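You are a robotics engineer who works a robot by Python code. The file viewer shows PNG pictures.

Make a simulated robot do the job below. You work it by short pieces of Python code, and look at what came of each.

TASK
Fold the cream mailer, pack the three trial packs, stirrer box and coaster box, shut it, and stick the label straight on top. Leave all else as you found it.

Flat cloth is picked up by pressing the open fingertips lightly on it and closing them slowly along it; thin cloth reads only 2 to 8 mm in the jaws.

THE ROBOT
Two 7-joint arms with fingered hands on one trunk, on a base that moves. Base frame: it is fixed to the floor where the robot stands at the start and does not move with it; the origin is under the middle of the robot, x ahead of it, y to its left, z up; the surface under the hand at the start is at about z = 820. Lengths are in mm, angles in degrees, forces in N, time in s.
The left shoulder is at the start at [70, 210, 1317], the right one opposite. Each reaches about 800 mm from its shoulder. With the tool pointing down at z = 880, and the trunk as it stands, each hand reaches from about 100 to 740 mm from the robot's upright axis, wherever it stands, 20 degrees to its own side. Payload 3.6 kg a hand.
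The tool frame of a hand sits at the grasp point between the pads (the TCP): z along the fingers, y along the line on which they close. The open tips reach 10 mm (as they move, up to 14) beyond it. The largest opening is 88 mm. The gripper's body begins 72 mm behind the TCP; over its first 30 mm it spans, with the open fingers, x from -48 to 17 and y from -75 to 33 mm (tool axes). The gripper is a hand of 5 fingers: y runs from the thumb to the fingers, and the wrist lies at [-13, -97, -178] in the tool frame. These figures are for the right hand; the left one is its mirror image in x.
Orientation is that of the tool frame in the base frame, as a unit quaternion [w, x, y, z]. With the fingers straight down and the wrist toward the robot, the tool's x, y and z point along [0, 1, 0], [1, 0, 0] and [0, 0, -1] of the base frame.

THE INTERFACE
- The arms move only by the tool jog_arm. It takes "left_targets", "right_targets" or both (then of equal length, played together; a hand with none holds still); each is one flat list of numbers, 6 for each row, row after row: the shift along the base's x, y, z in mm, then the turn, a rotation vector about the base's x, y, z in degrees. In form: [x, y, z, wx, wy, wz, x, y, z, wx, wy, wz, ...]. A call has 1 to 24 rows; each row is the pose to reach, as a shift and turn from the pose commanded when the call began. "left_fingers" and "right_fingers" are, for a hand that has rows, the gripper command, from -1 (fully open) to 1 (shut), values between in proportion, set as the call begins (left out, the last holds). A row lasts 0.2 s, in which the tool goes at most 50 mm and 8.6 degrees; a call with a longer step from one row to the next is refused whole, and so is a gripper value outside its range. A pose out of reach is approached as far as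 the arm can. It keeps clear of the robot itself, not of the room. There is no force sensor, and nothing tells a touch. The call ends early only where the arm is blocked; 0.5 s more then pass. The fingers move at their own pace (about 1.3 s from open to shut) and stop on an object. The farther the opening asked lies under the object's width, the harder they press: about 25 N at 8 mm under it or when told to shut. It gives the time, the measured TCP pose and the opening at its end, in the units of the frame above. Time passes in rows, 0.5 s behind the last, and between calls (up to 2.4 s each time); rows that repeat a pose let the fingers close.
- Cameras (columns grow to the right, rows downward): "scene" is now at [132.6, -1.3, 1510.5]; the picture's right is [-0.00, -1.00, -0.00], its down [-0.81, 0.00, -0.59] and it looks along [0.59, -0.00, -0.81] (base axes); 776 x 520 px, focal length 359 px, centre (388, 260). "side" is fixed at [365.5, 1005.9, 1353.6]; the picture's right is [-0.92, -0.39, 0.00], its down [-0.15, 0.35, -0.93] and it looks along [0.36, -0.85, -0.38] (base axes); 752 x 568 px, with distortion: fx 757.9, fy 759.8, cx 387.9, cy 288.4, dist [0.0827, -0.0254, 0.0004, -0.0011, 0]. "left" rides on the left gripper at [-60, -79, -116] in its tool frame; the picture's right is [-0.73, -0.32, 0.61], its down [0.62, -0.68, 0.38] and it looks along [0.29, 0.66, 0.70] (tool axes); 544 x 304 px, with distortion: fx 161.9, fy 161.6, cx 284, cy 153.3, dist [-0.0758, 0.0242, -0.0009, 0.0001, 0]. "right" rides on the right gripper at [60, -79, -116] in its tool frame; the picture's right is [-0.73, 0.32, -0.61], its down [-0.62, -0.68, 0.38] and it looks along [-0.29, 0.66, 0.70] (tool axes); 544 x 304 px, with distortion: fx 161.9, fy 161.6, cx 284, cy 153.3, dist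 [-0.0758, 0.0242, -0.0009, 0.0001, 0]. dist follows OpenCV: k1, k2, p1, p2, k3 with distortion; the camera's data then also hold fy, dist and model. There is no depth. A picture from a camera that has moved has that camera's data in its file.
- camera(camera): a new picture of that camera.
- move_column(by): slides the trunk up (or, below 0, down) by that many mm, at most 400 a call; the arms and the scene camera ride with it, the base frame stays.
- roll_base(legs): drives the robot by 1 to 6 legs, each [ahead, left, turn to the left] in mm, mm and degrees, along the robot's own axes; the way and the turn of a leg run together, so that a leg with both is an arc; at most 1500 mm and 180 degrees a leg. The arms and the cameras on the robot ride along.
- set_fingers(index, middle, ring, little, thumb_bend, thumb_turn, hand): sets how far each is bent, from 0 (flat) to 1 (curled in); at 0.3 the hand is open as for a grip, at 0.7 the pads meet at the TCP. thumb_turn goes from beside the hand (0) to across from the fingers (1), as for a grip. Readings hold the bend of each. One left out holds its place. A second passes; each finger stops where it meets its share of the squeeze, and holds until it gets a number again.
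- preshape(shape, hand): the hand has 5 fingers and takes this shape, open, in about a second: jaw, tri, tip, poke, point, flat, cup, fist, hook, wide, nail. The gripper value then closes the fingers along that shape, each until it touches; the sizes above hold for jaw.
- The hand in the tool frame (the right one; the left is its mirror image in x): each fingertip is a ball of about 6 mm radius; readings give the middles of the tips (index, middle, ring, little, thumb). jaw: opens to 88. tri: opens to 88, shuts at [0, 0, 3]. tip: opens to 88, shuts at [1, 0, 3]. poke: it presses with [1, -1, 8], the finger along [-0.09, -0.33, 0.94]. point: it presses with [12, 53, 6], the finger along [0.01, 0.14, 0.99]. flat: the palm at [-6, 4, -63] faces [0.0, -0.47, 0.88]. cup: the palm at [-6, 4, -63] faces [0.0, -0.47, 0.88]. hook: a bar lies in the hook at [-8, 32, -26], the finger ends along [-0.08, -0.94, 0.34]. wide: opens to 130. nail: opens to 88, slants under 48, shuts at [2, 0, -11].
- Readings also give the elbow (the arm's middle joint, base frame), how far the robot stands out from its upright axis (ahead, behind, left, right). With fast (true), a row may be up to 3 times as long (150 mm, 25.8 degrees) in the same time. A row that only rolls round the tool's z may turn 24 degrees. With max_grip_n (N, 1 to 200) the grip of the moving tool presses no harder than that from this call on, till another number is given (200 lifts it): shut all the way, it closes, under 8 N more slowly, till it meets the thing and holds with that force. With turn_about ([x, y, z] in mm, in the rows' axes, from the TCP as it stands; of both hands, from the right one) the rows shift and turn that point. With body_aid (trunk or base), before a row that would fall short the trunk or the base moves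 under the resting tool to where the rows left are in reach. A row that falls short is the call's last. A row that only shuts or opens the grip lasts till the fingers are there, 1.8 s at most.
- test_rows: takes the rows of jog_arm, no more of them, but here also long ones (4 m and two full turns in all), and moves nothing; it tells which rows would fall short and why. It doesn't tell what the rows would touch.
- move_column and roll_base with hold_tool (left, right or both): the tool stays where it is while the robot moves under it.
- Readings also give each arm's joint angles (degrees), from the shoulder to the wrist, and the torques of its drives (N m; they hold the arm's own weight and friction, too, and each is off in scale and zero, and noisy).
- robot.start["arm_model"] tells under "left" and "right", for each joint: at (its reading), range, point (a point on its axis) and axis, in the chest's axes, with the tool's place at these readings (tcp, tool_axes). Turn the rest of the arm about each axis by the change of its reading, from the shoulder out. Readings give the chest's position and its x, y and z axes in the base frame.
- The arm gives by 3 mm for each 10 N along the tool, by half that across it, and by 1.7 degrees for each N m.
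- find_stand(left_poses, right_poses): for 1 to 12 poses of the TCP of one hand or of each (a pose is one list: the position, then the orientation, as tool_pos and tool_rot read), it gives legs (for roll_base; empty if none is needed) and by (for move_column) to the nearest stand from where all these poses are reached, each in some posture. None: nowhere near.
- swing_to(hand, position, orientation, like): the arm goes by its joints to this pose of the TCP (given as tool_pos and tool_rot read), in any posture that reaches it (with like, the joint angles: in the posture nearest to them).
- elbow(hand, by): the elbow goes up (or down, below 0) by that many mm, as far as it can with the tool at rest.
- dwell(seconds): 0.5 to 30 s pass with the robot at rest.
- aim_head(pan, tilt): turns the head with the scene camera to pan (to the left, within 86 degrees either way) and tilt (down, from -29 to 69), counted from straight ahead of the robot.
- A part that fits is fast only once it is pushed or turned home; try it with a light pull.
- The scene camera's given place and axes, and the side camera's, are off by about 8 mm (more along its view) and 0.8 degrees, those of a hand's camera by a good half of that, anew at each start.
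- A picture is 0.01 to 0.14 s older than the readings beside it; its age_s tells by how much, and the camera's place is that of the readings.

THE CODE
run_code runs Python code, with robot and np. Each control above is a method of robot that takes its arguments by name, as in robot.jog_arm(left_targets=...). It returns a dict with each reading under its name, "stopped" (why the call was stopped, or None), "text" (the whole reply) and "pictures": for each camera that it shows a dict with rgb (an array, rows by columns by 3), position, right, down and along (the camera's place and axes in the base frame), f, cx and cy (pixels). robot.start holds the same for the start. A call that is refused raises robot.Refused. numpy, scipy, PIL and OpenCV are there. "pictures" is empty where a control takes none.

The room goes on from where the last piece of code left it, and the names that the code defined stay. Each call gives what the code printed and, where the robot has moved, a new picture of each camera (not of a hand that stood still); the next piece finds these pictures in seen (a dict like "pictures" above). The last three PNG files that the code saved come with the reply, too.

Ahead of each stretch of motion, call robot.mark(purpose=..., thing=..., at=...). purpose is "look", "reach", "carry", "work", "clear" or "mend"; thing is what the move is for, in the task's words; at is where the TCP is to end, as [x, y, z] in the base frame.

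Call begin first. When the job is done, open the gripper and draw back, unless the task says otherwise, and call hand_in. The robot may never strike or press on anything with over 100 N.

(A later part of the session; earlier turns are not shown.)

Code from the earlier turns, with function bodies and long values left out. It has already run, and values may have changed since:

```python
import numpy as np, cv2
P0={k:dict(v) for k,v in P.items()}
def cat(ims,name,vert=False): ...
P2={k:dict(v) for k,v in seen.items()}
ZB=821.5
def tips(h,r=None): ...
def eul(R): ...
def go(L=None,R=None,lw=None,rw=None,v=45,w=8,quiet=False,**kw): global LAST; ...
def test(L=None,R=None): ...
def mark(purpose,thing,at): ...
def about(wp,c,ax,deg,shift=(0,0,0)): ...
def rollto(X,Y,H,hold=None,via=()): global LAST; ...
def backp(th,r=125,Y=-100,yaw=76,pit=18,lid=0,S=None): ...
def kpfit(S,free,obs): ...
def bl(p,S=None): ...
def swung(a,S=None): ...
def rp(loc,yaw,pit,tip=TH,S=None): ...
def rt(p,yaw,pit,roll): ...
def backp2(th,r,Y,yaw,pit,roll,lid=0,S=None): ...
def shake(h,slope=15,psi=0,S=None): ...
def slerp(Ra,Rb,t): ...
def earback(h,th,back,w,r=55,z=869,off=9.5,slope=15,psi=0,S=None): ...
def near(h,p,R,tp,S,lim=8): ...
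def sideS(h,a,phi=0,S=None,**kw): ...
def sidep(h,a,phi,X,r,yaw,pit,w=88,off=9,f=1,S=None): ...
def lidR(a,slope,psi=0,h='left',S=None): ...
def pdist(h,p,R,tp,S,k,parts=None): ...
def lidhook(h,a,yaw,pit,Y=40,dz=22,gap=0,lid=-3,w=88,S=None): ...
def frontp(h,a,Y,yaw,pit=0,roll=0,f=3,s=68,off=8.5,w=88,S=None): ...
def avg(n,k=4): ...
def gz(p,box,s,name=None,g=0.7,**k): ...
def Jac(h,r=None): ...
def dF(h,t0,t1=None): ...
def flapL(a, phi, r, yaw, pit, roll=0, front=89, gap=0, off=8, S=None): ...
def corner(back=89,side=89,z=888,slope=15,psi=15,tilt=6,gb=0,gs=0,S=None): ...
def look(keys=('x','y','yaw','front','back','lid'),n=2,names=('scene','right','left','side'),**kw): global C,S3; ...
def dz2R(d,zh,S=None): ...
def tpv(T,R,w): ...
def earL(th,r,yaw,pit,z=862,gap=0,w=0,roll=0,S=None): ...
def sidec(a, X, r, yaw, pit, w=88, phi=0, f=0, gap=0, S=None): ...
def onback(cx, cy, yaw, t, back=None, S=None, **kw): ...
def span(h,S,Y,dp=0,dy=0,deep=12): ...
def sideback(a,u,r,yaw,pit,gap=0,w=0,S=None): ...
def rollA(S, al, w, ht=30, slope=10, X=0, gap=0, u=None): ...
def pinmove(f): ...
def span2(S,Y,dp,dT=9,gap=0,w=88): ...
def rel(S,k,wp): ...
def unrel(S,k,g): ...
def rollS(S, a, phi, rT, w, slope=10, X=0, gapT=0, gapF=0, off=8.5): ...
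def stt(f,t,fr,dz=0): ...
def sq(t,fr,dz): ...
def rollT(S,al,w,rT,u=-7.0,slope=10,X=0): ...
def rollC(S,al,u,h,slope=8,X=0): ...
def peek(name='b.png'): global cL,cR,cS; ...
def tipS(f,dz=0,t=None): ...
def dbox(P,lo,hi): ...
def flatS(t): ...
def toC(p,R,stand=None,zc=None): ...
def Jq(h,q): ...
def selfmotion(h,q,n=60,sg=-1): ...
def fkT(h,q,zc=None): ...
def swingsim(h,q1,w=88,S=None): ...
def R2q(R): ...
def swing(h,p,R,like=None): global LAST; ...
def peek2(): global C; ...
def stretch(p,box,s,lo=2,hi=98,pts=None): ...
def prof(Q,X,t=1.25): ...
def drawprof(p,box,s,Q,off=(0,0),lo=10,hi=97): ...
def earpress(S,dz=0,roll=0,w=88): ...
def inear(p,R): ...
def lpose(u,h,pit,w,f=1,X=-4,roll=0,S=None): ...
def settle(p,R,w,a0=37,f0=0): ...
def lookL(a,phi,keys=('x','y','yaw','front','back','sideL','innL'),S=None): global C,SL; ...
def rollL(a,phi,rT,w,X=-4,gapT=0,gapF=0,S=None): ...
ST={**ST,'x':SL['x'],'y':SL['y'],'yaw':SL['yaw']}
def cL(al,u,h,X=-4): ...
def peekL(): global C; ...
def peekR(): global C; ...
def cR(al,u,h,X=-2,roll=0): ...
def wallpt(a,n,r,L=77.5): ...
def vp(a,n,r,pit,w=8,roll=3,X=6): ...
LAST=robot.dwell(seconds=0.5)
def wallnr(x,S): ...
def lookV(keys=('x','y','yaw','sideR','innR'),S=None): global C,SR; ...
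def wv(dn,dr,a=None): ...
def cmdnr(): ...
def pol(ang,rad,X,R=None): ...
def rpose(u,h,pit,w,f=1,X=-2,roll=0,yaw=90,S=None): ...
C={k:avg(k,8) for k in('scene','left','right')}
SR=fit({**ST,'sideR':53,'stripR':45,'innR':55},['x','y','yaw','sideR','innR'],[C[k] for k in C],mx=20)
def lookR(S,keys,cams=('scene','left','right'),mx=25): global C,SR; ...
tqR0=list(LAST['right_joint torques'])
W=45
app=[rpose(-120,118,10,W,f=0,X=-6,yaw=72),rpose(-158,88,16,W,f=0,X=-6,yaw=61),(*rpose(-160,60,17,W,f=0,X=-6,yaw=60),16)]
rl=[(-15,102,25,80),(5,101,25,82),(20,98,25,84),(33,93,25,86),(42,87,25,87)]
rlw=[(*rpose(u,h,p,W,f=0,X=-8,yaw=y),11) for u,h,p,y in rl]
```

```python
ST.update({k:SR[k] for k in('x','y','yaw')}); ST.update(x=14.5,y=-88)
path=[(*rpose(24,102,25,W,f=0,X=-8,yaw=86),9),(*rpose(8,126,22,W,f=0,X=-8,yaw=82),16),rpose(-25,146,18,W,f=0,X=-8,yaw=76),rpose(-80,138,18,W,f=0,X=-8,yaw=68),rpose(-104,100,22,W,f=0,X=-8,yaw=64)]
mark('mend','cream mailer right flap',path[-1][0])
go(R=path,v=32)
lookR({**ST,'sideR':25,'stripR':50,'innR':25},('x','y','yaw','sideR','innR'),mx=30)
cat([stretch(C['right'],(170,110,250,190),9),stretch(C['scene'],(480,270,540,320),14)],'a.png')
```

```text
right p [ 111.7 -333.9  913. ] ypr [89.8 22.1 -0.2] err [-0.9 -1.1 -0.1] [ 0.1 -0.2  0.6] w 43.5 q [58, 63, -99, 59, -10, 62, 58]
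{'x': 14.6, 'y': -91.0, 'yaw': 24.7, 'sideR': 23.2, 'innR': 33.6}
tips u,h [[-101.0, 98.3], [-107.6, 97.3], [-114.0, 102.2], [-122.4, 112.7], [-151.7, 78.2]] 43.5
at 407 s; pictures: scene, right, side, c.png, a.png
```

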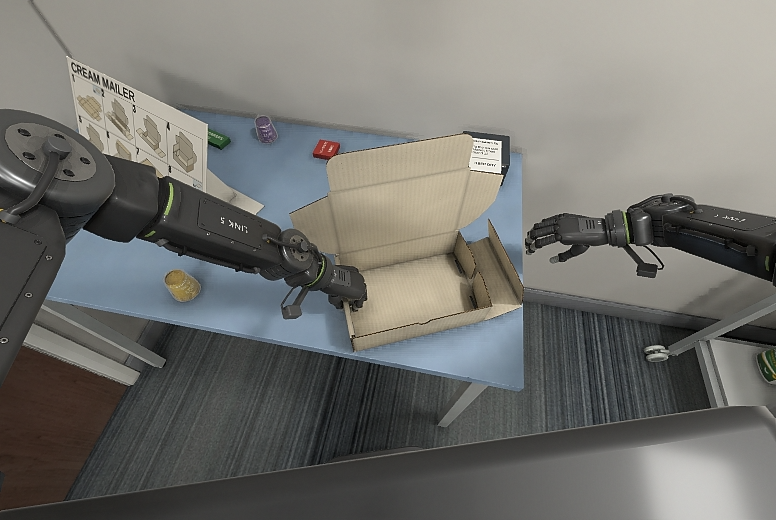

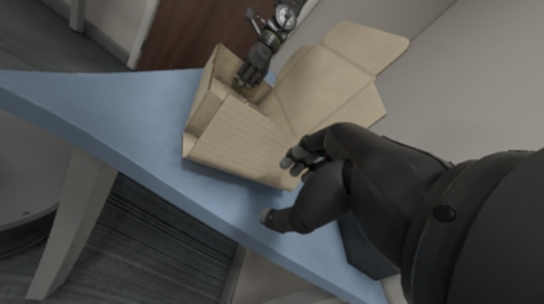

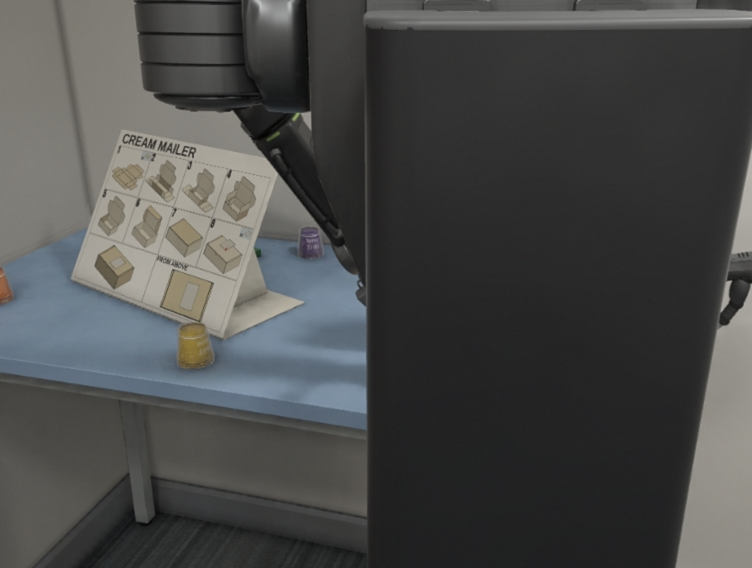

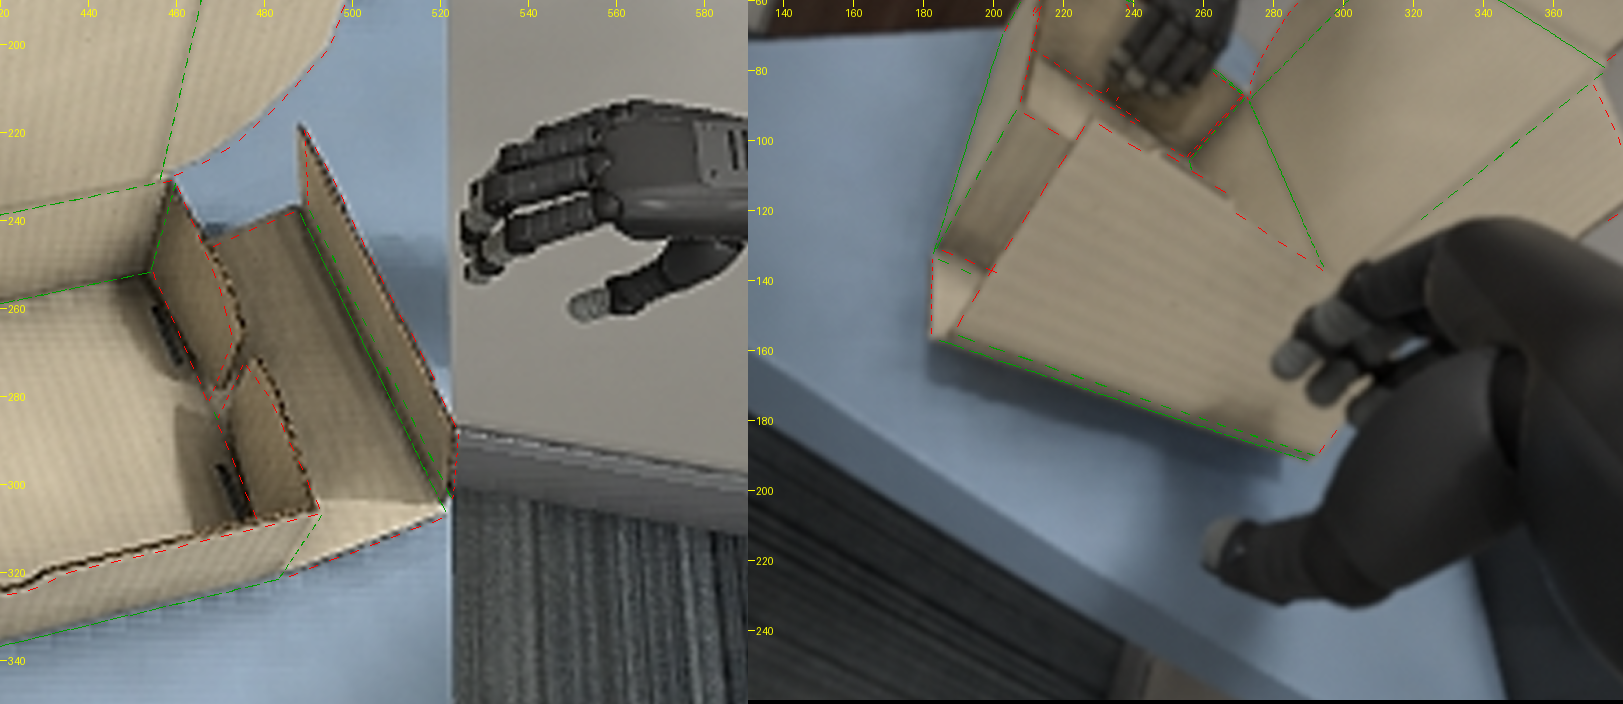

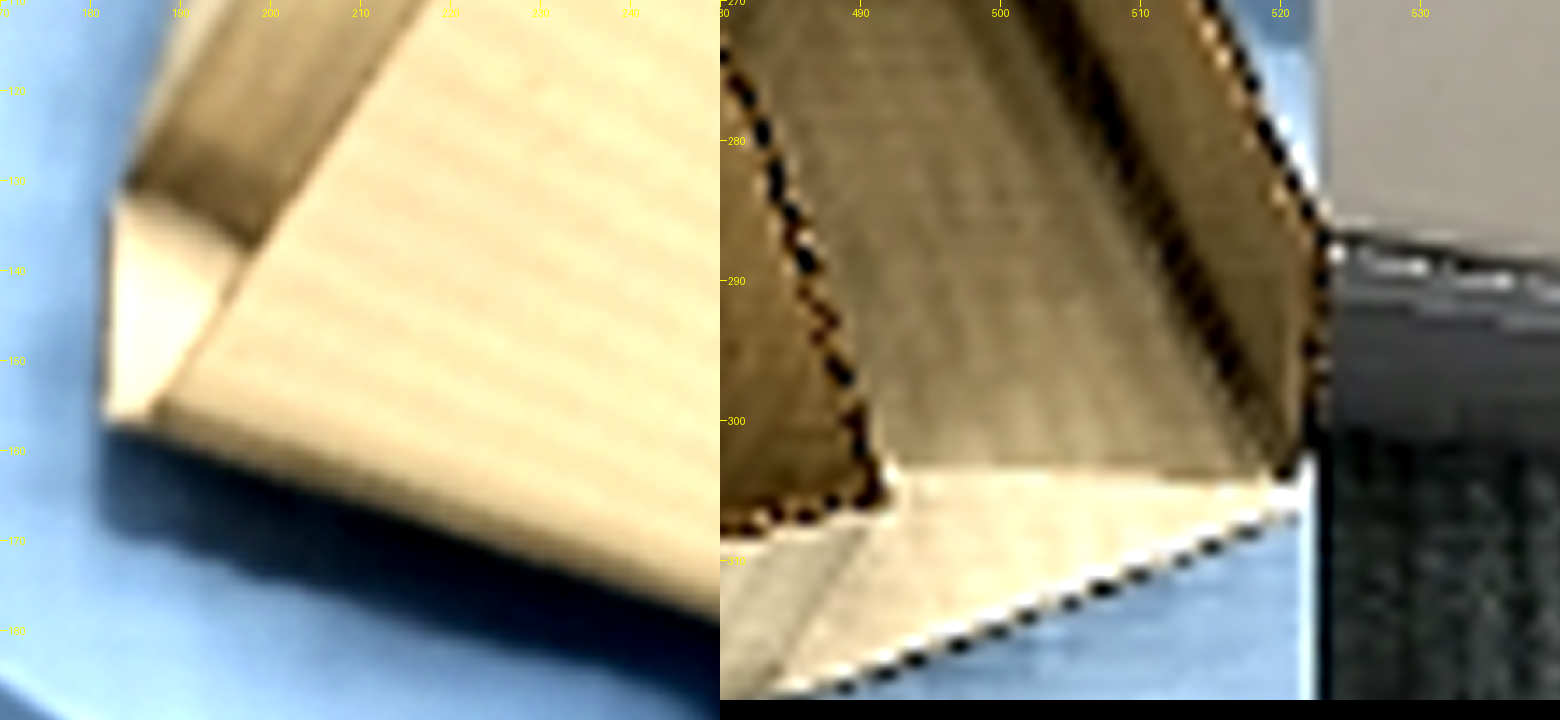

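```python
ST.update({k:SR[k] for k in('x','y','yaw')}); W=30
arc=[(23,-9,13,22,60),(26,-3,9,23,60),(38,-3,9,25,62),(50,-3,9,27,64),(62,-3,9,29,67),(74,-3,9,31,70),(86,-2,9.5,32,74)]
path=[rpose(-96,62,22,W,f=0,X=-8,yaw=61)]+[(*rpose(*wallpt(a,n,r),p,W,f=0,X=-8,yaw=y),11) for a,n,r,p,y in arc]
test(R=path)
mark('mend','cream mailer right wall',path[-1][0])
go(R=path,rw=W,v=20)
lookR({**ST,'sideR':85,'stripR':52,'innR':34},('x','y','yaw','sideR','innR'),mx=30)
```

```text
every row is in reach
right fingertips at the last pose, as now bent (base frame): [[457.0, -18.0, 910.0], [460.0, -32.0, 911.0], [463.0, -45.0, 915.0], [462.0, -59.0, 924.0], [411.0, -36.0, 881.0]]
right p [  75.3 -239.1  899.9] ypr [98.9 31.9 -0.3] err [1.4 1.2 0.6] [-0.1 -0.4  0.2] w 30.4 q [52, 56, -95, 61, -8, 64, 52]
{'x': 13.7, 'y': -91.1, 'yaw': 24.6, 'sideR': 86.7, 'innR': 29.5}
tips u,h [[-6.7, 87.3], [-11.1, 87.2], [-16.7, 89.6], [-24.1, 99.2], [-44.3, 65.5]] 30.4
at 411 s; pictures: scene, right, side, c.png
```

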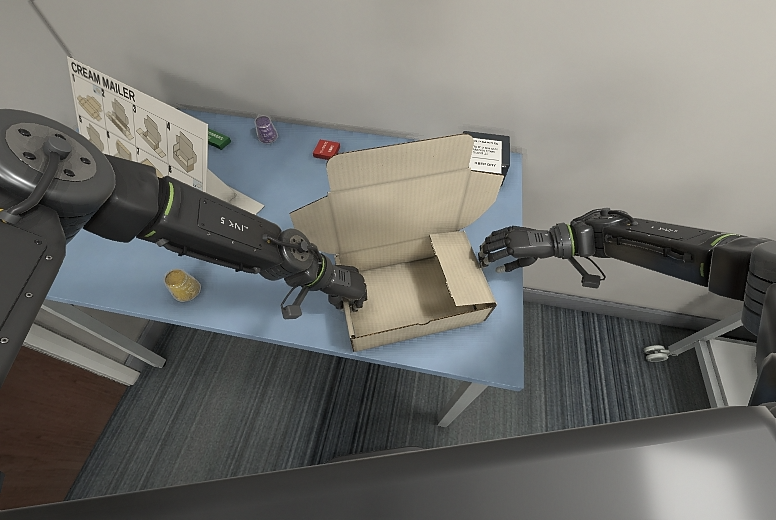

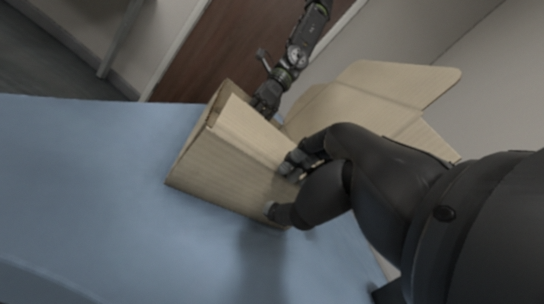

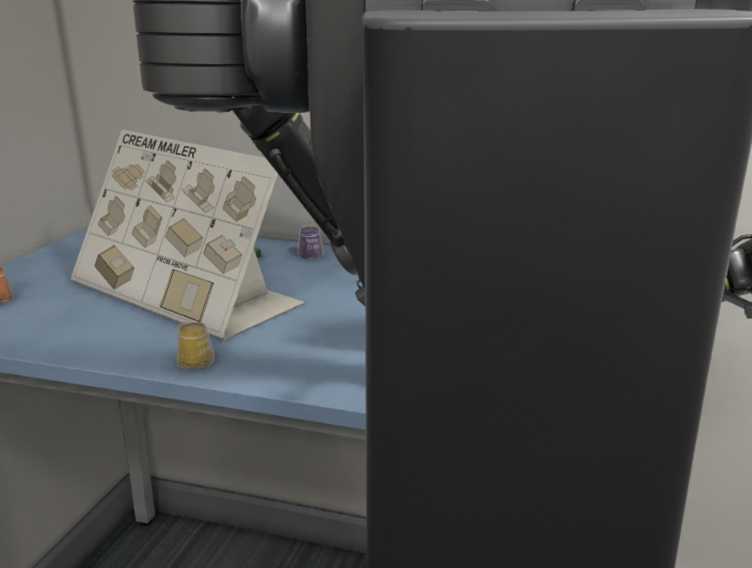

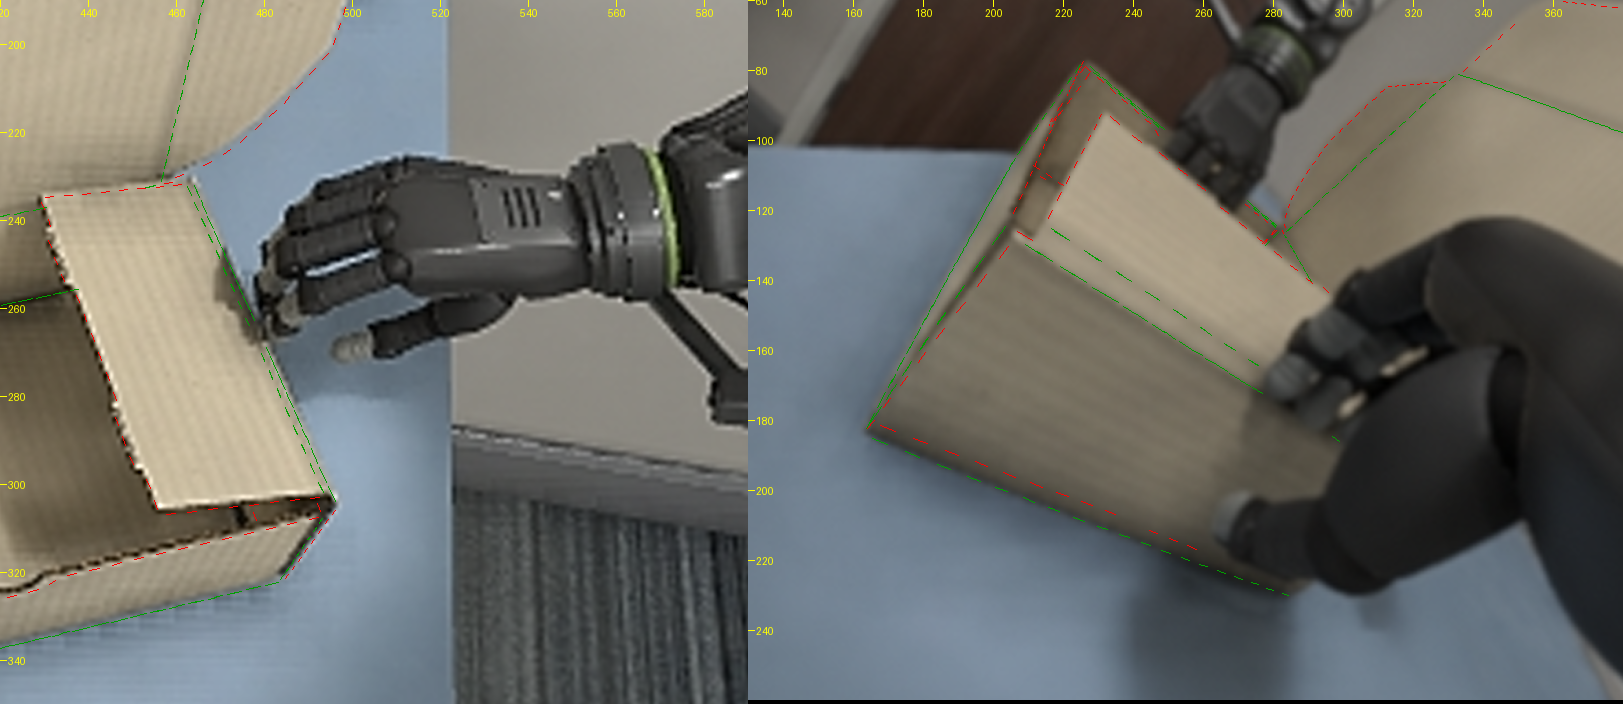

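```python
ST.update({k:SR[k] for k in('x','y','yaw')})
rl=[(1,87.5,32,75,5),(9,88.5,32,76,7),(18,89,32,78,8),(28.5,88.5,31,80,8)]
go(R=[(*rpose(u,h,p,W,f=0,X=-8,yaw=y),v) for u,h,p,y,v in rl])
lookR({**ST,'sideR':89,'stripR':58,'innR':34},('x','y','yaw','sideR','innR'),mx=30)
for phi,rT,w in((100,66,40),(110,60,50),(120,52,52),(130,44,52),(140,36,52),(150,30,50)):
    p,R,al=rollS(ST,90,phi,rT,w,slope=0,X=-4); q=bl(p); print(phi,rT,w,al,round(132.5+q[1],1),round(q[2]-ZB,1),eul(R).round(0))
```

```text
right p [  59.7 -206.5  901.7] ypr [104.7  31.1  -0.5] err [ 0.3 -0.   0.2] [ 0.2 -0.5  0.1] w 30.2 q [56, 53, -99, 64, -10, 62, 53]
{'x': 13.6, 'y': -91.2, 'yaw': 24.5, 'sideR': 87.8, 'innR': 34.2}
tips u,h [[29.3, 87.9], [27.5, 87.5], [22.4, 91.2], [16.2, 100.9], [-8.9, 65.6]] 30.2
100 66 40 20.5 15.1 77.1 [115.  21.   0.]
110 60 50 12.5 21.4 68.5 [115.  12.   0.]
120 52 52 9.5 22.8 59.1 [115.  10.   0.]
130 44 52 5.5 23.2 48.9 [115.   6.   0.]
140 36 52 -1.5 23.5 37.0 [115.  -1.   0.]
150 30 50 -12.5 22.2 25.1 [115. -12.  -0.]
at 413 s; pictures: scene, right, side, c.png
```

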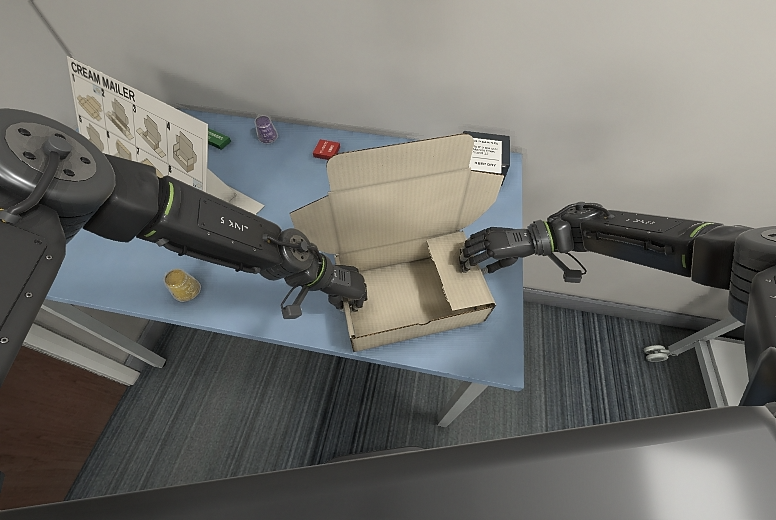

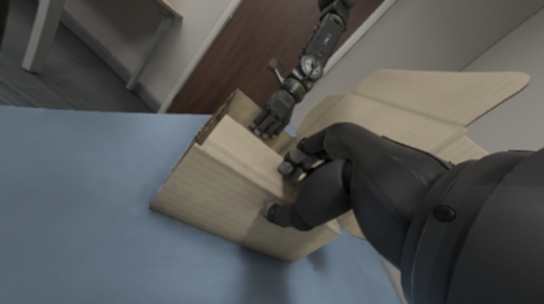

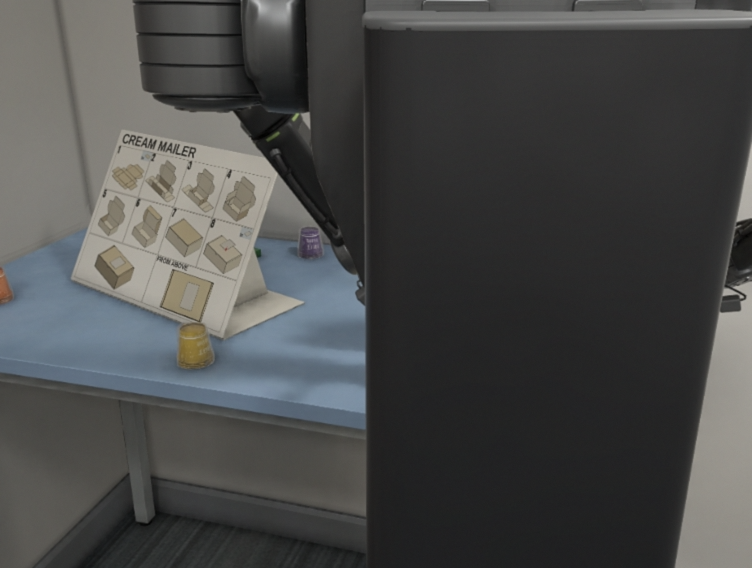

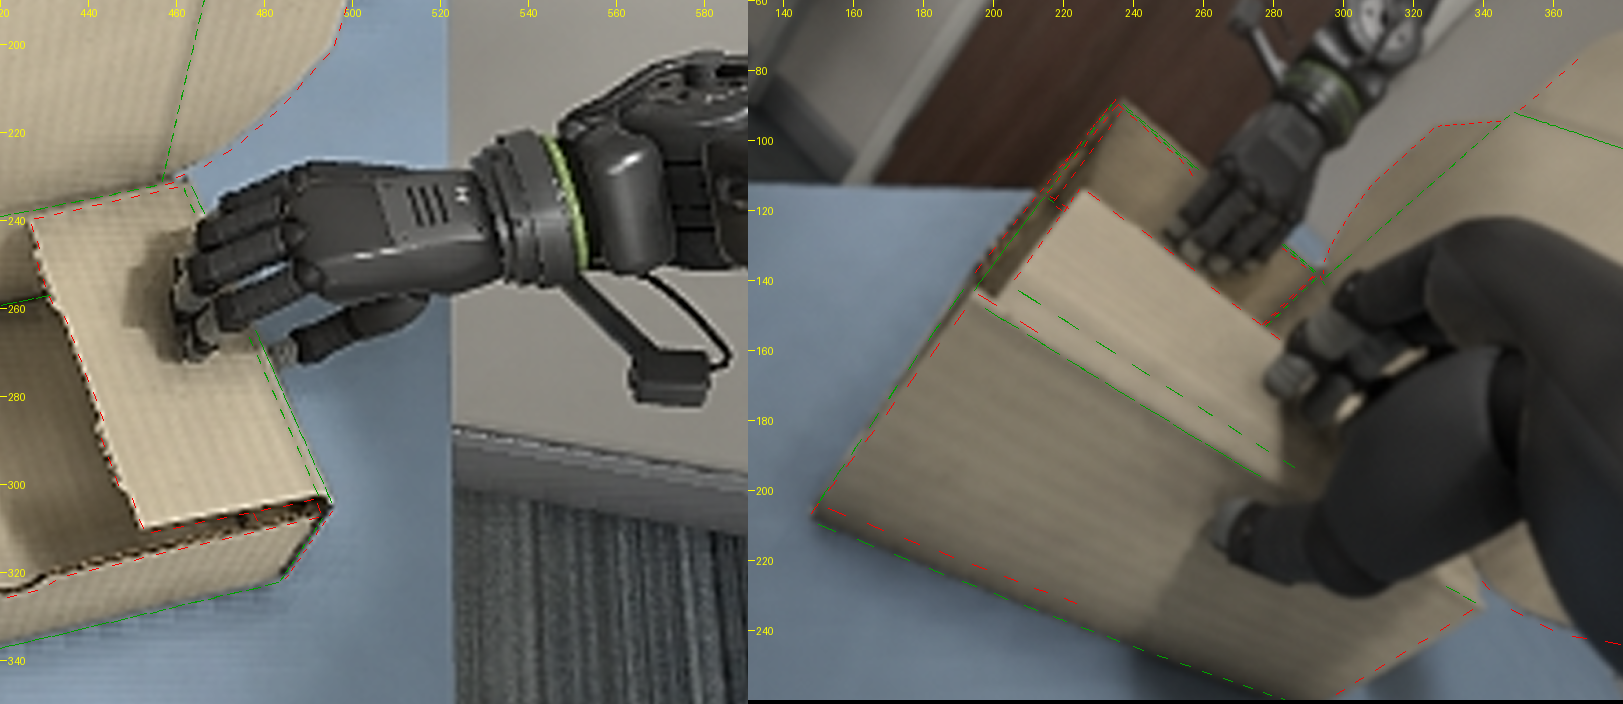

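```python
def thR(rT,pit,w,yaw=90,u=-7.2,X=-3,roll=0): return rpose(u,rT,pit,w,f=4,X=X,roll=roll,yaw=yaw)
path=[(*thR(64,26,50,82),6.5)]+[(*thR(rT,p,50,y),9) for rT,p,y in((61,17,86),(54,10,89),(45,5,90),(38,0,90),(33,-3,90))]
test(R=path)
mark('work','cream mailer right flap',path[-1][0])
go(R=path,rw=50,w=5)
lookR({**ST,'sideR':89,'stripR':75,'innR':68},('x','y','yaw','sideR','innR'),mx=30)
```

```text
every row is in reach
right fingertips at the last pose, as now bent (base frame): [[495.0, 9.0, 849.0], [503.0, -3.0, 849.0], [510.0, -15.0, 854.0], [518.0, -24.0, 864.0], [460.0, -19.0, 853.0]]
right p [  56.  -192.2  855.7] ypr [115.1  -3.   -0.3] err [-0.2 -1.   1. ] [ 0.2 -0.3  0.5] w 41.1 q [74, 45, -122, 77, -43, 39, 82]
{'x': 13.5, 'y': -89.6, 'yaw': 24.8, 'sideR': 87.7, 'innR': 70.6}
tips u,h [[45.4, 29.3], [47.8, 29.5], [42.8, 33.0], [44.6, 43.5], [-8.7, 33.7]] 41.1
at 416 s; pictures: scene, right, side, c.png
```

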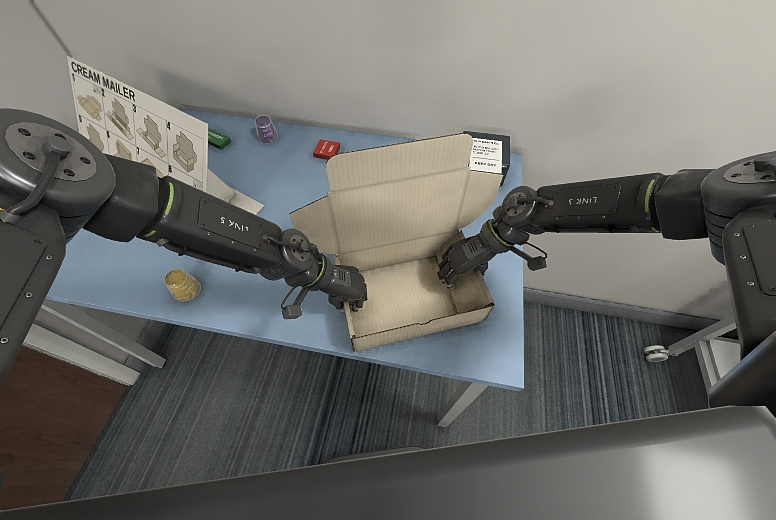

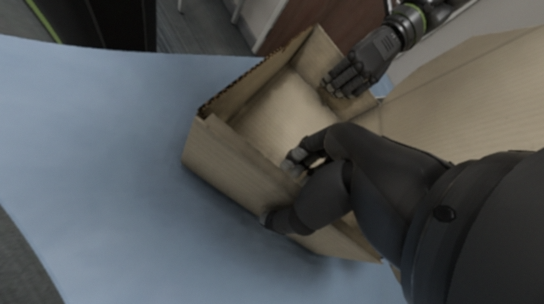

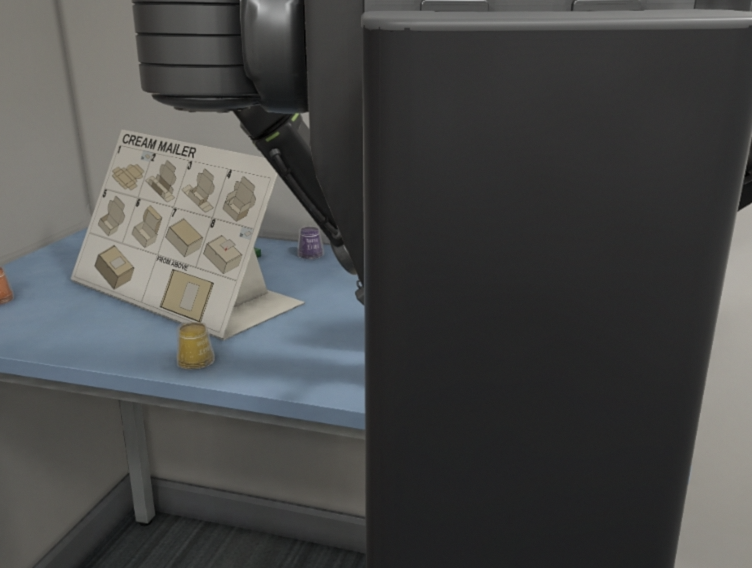

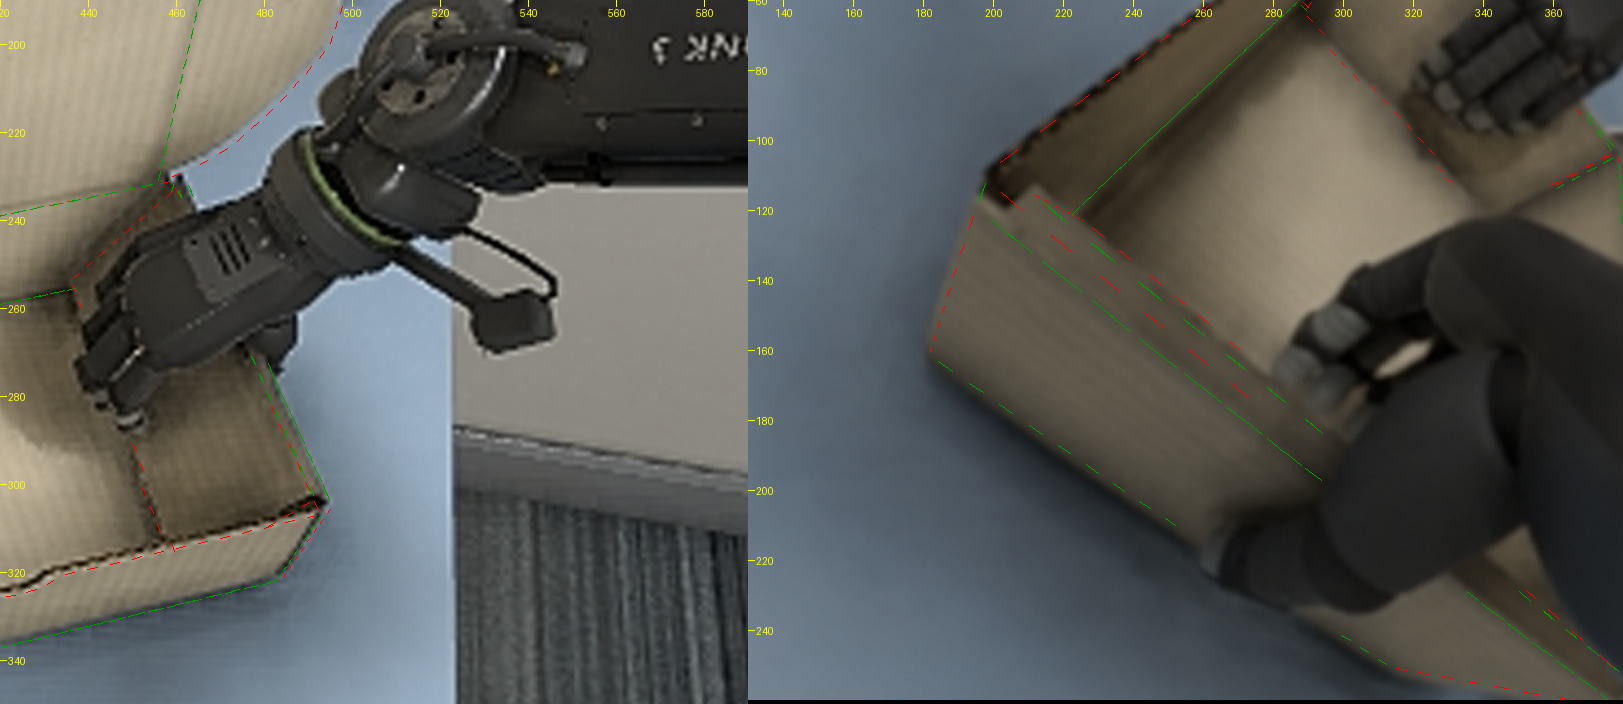

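```python
ST.update({k:SR[k] for k in('x','y','yaw')}); refR=C['right']; tqR0=list(LAST['right_joint torques'])
go(R=[(*cR(-4,10,28,X=-3),7)],rw=24,max_grip_n=16)
def peekR():
    global C
    C={k:avg(k,4) for k in('scene','left','right')}
    T=np.array([bl(x) for x in tips('right')]); print('u,h',np.c_[132.5+T[:,1],T[:,2]-ZB].round(1).tolist(),'gap',(T[:3,1]-T[4,1]).round(1),LAST['right_width'],'F',dF('right',tqR0))
    cat([gz(C['right'],(190,60,330,200),5,None),gz(C['scene'],(440,260,510,335),9,None)],'c.png')
peekR()
```

```text
right p [  62.6 -201.7  851.1] ypr [115.6  -4.   -0.1] err [0.5 0.4 1.6] [ 0.  -0.1  0.8] w 25.1 q [74, 44, -121, 75, -43, 41, 80]
u,h [[24.2, 27.2], [25.8, 25.9], [28.0, 28.1], [27.1, 38.2], [-4.8, 29.5]] gap [29.1 30.7 32.8] 25.1 F [-0.   2.3 -4. ]
at 417 s; pictures: scene, right, side, c.png
```

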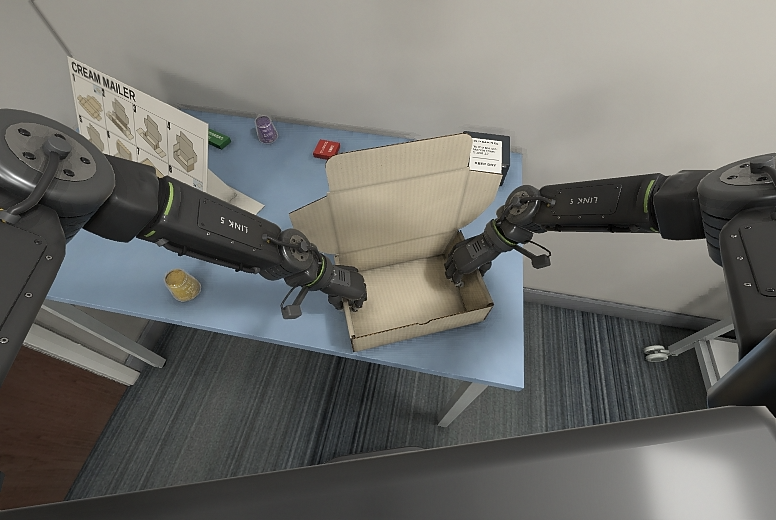

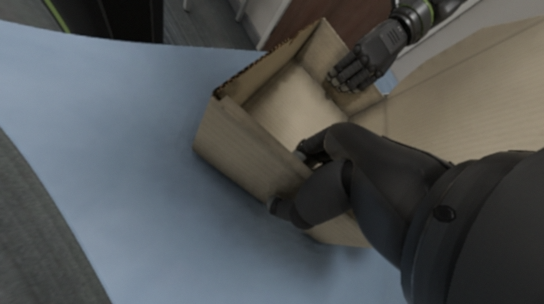

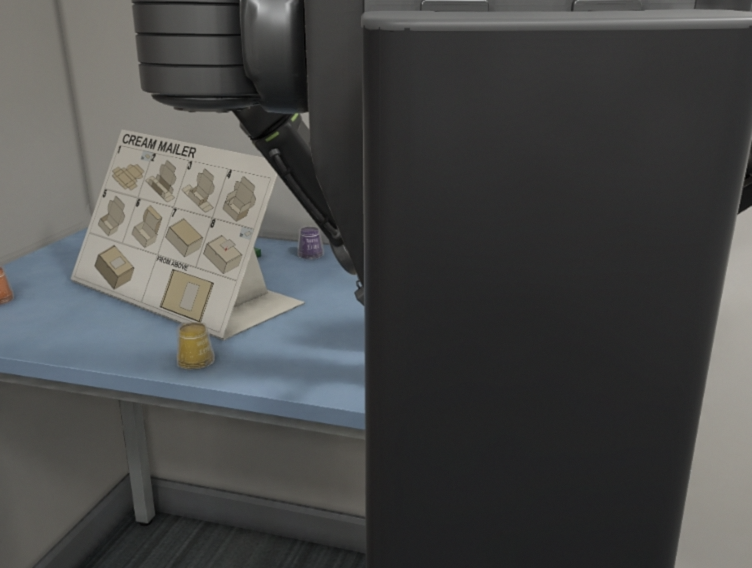

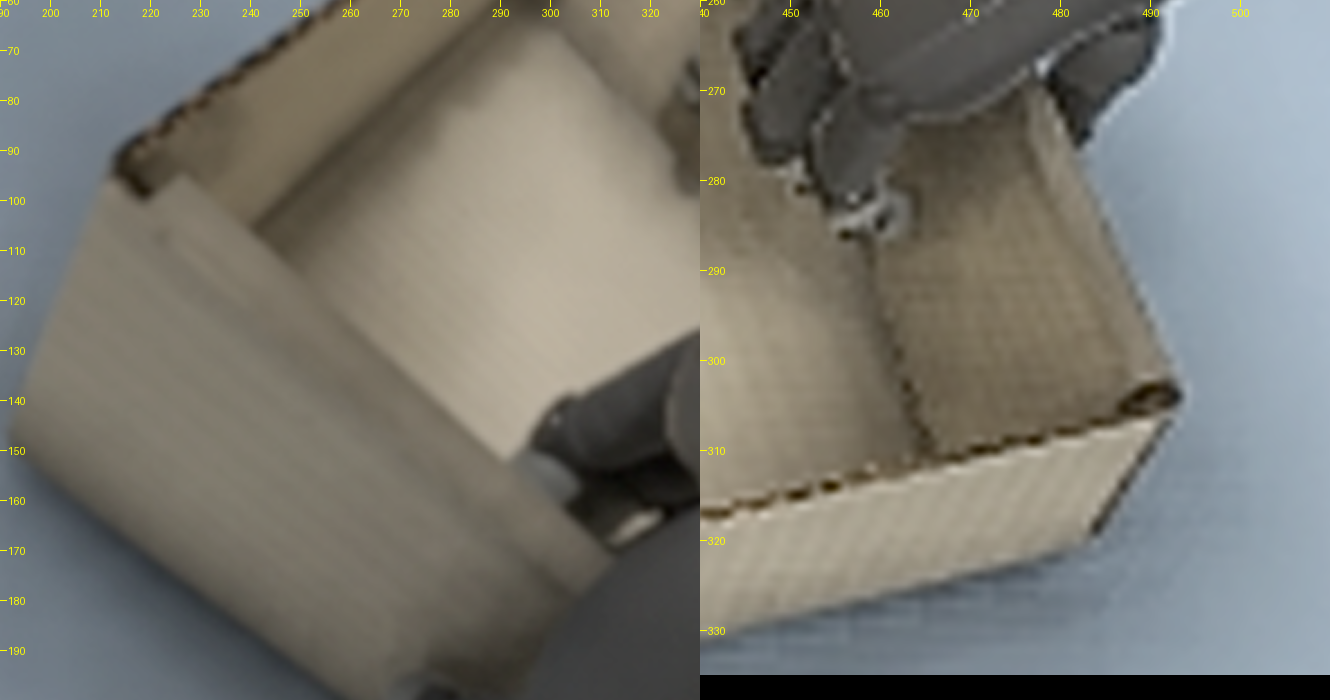

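```python
go(R=[(*cR(-4,5.5,27,X=-3),3)],rw=0,max_grip_n=200)
LAST=robot.dwell(seconds=0.5)
peekR()
```

```text
right p [  66.6 -206.8  850.6] ypr [115.5  -4.   -0.1] err [ 2.5 -0.7  2.1] [ 0.  -0.1  0.7] w 12.8 q [74, 45, -121, 74, -43, 41, 80]
u,h [[13.0, 25.9], [13.8, 27.2], [15.7, 28.4], [16.9, 38.2], [-3.4, 29.4]] gap [16.4 17.2 19.2] 11.4 F [-0.8  2.8 -3.9]
at 419 s; pictures: scene, right, side, c.png
```

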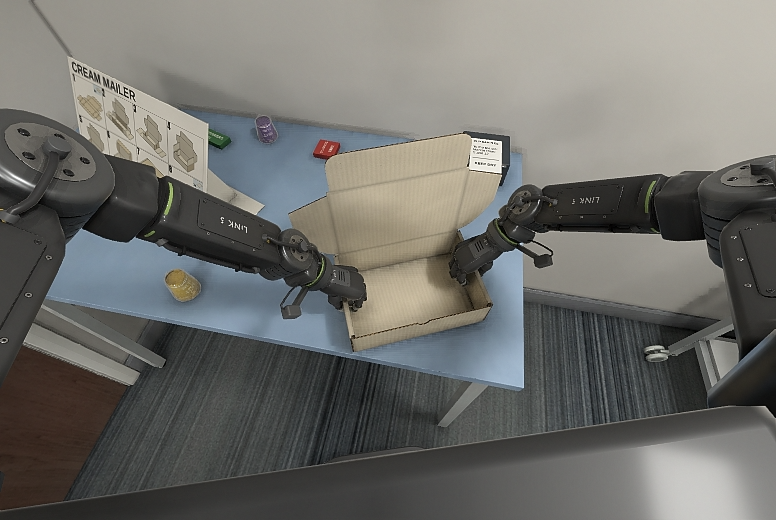

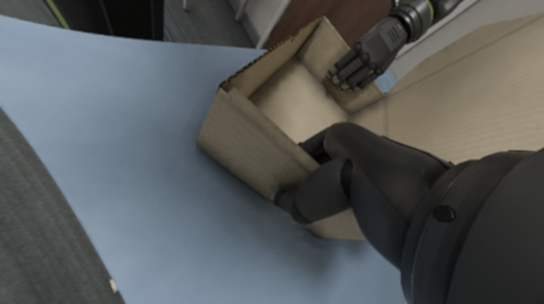

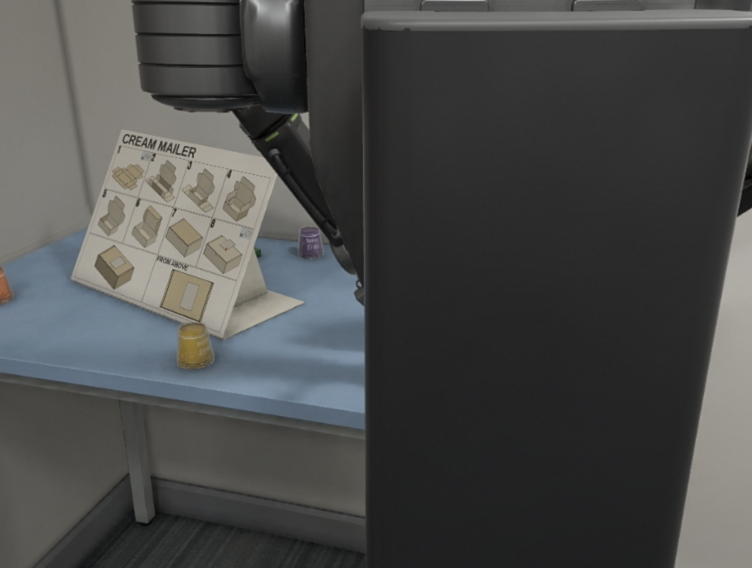

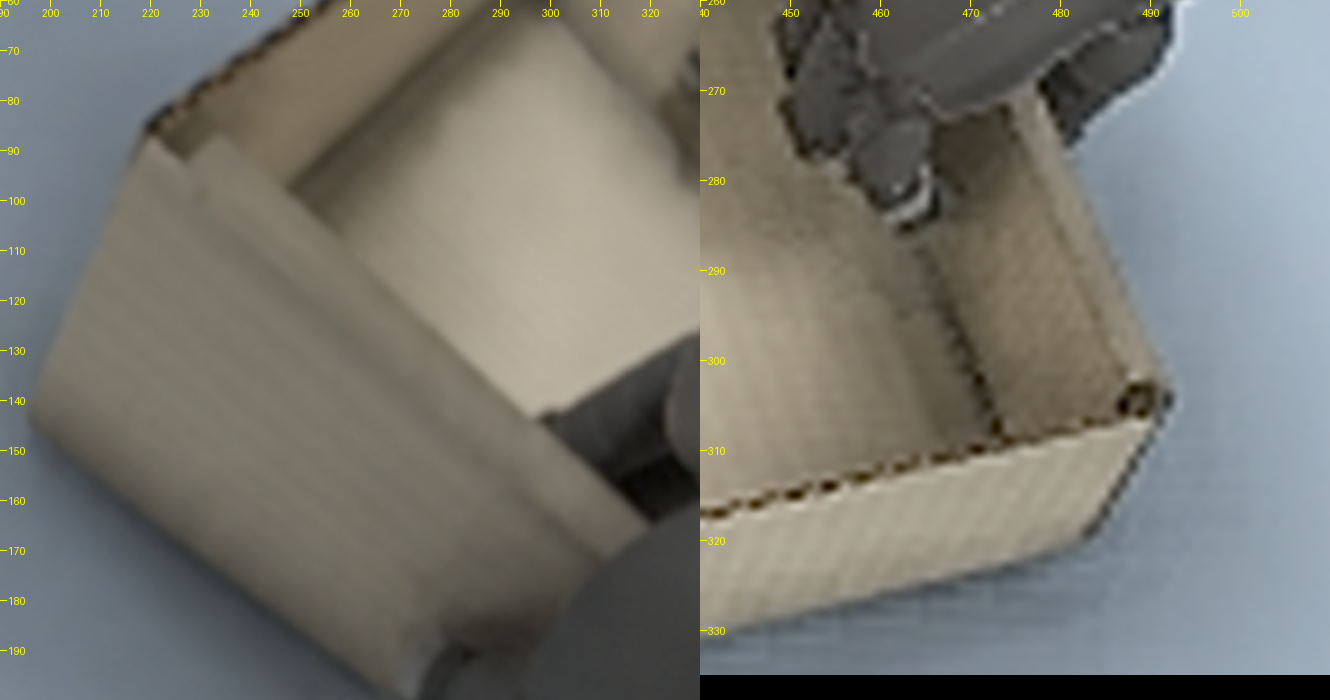

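```python
C={k:avg(k,10) for k in('scene','left','right','side')}
cat([gz(C['scene'],(190,100,350,175),9,None,g=0.9)],'a.png')
cat([gz(C['scene'],(150,255,215,315),9,None,g=0.9),gz(C['side'],(160,310,230,380),8,None,g=0.9),gz(C['side'],(245,215,335,275),6,None,g=0.9)],'b.png')
print(type(P0),list(P0.keys()) if isinstance(P0,dict) else '',list(P2.keys()))
cat([gz(P0['scene'],(0,0,776,520),1.1,None,g=1),gz(P0['side'],(0,0,752,568),1.0,None,g=1)],'c.png')
```

```text
<class 'dict'> ['scene', 'right', 'left', 'side'] ['scene', 'right', 'left', 'side']
at 419 s; pictures: a.png, b.png, c.png
```

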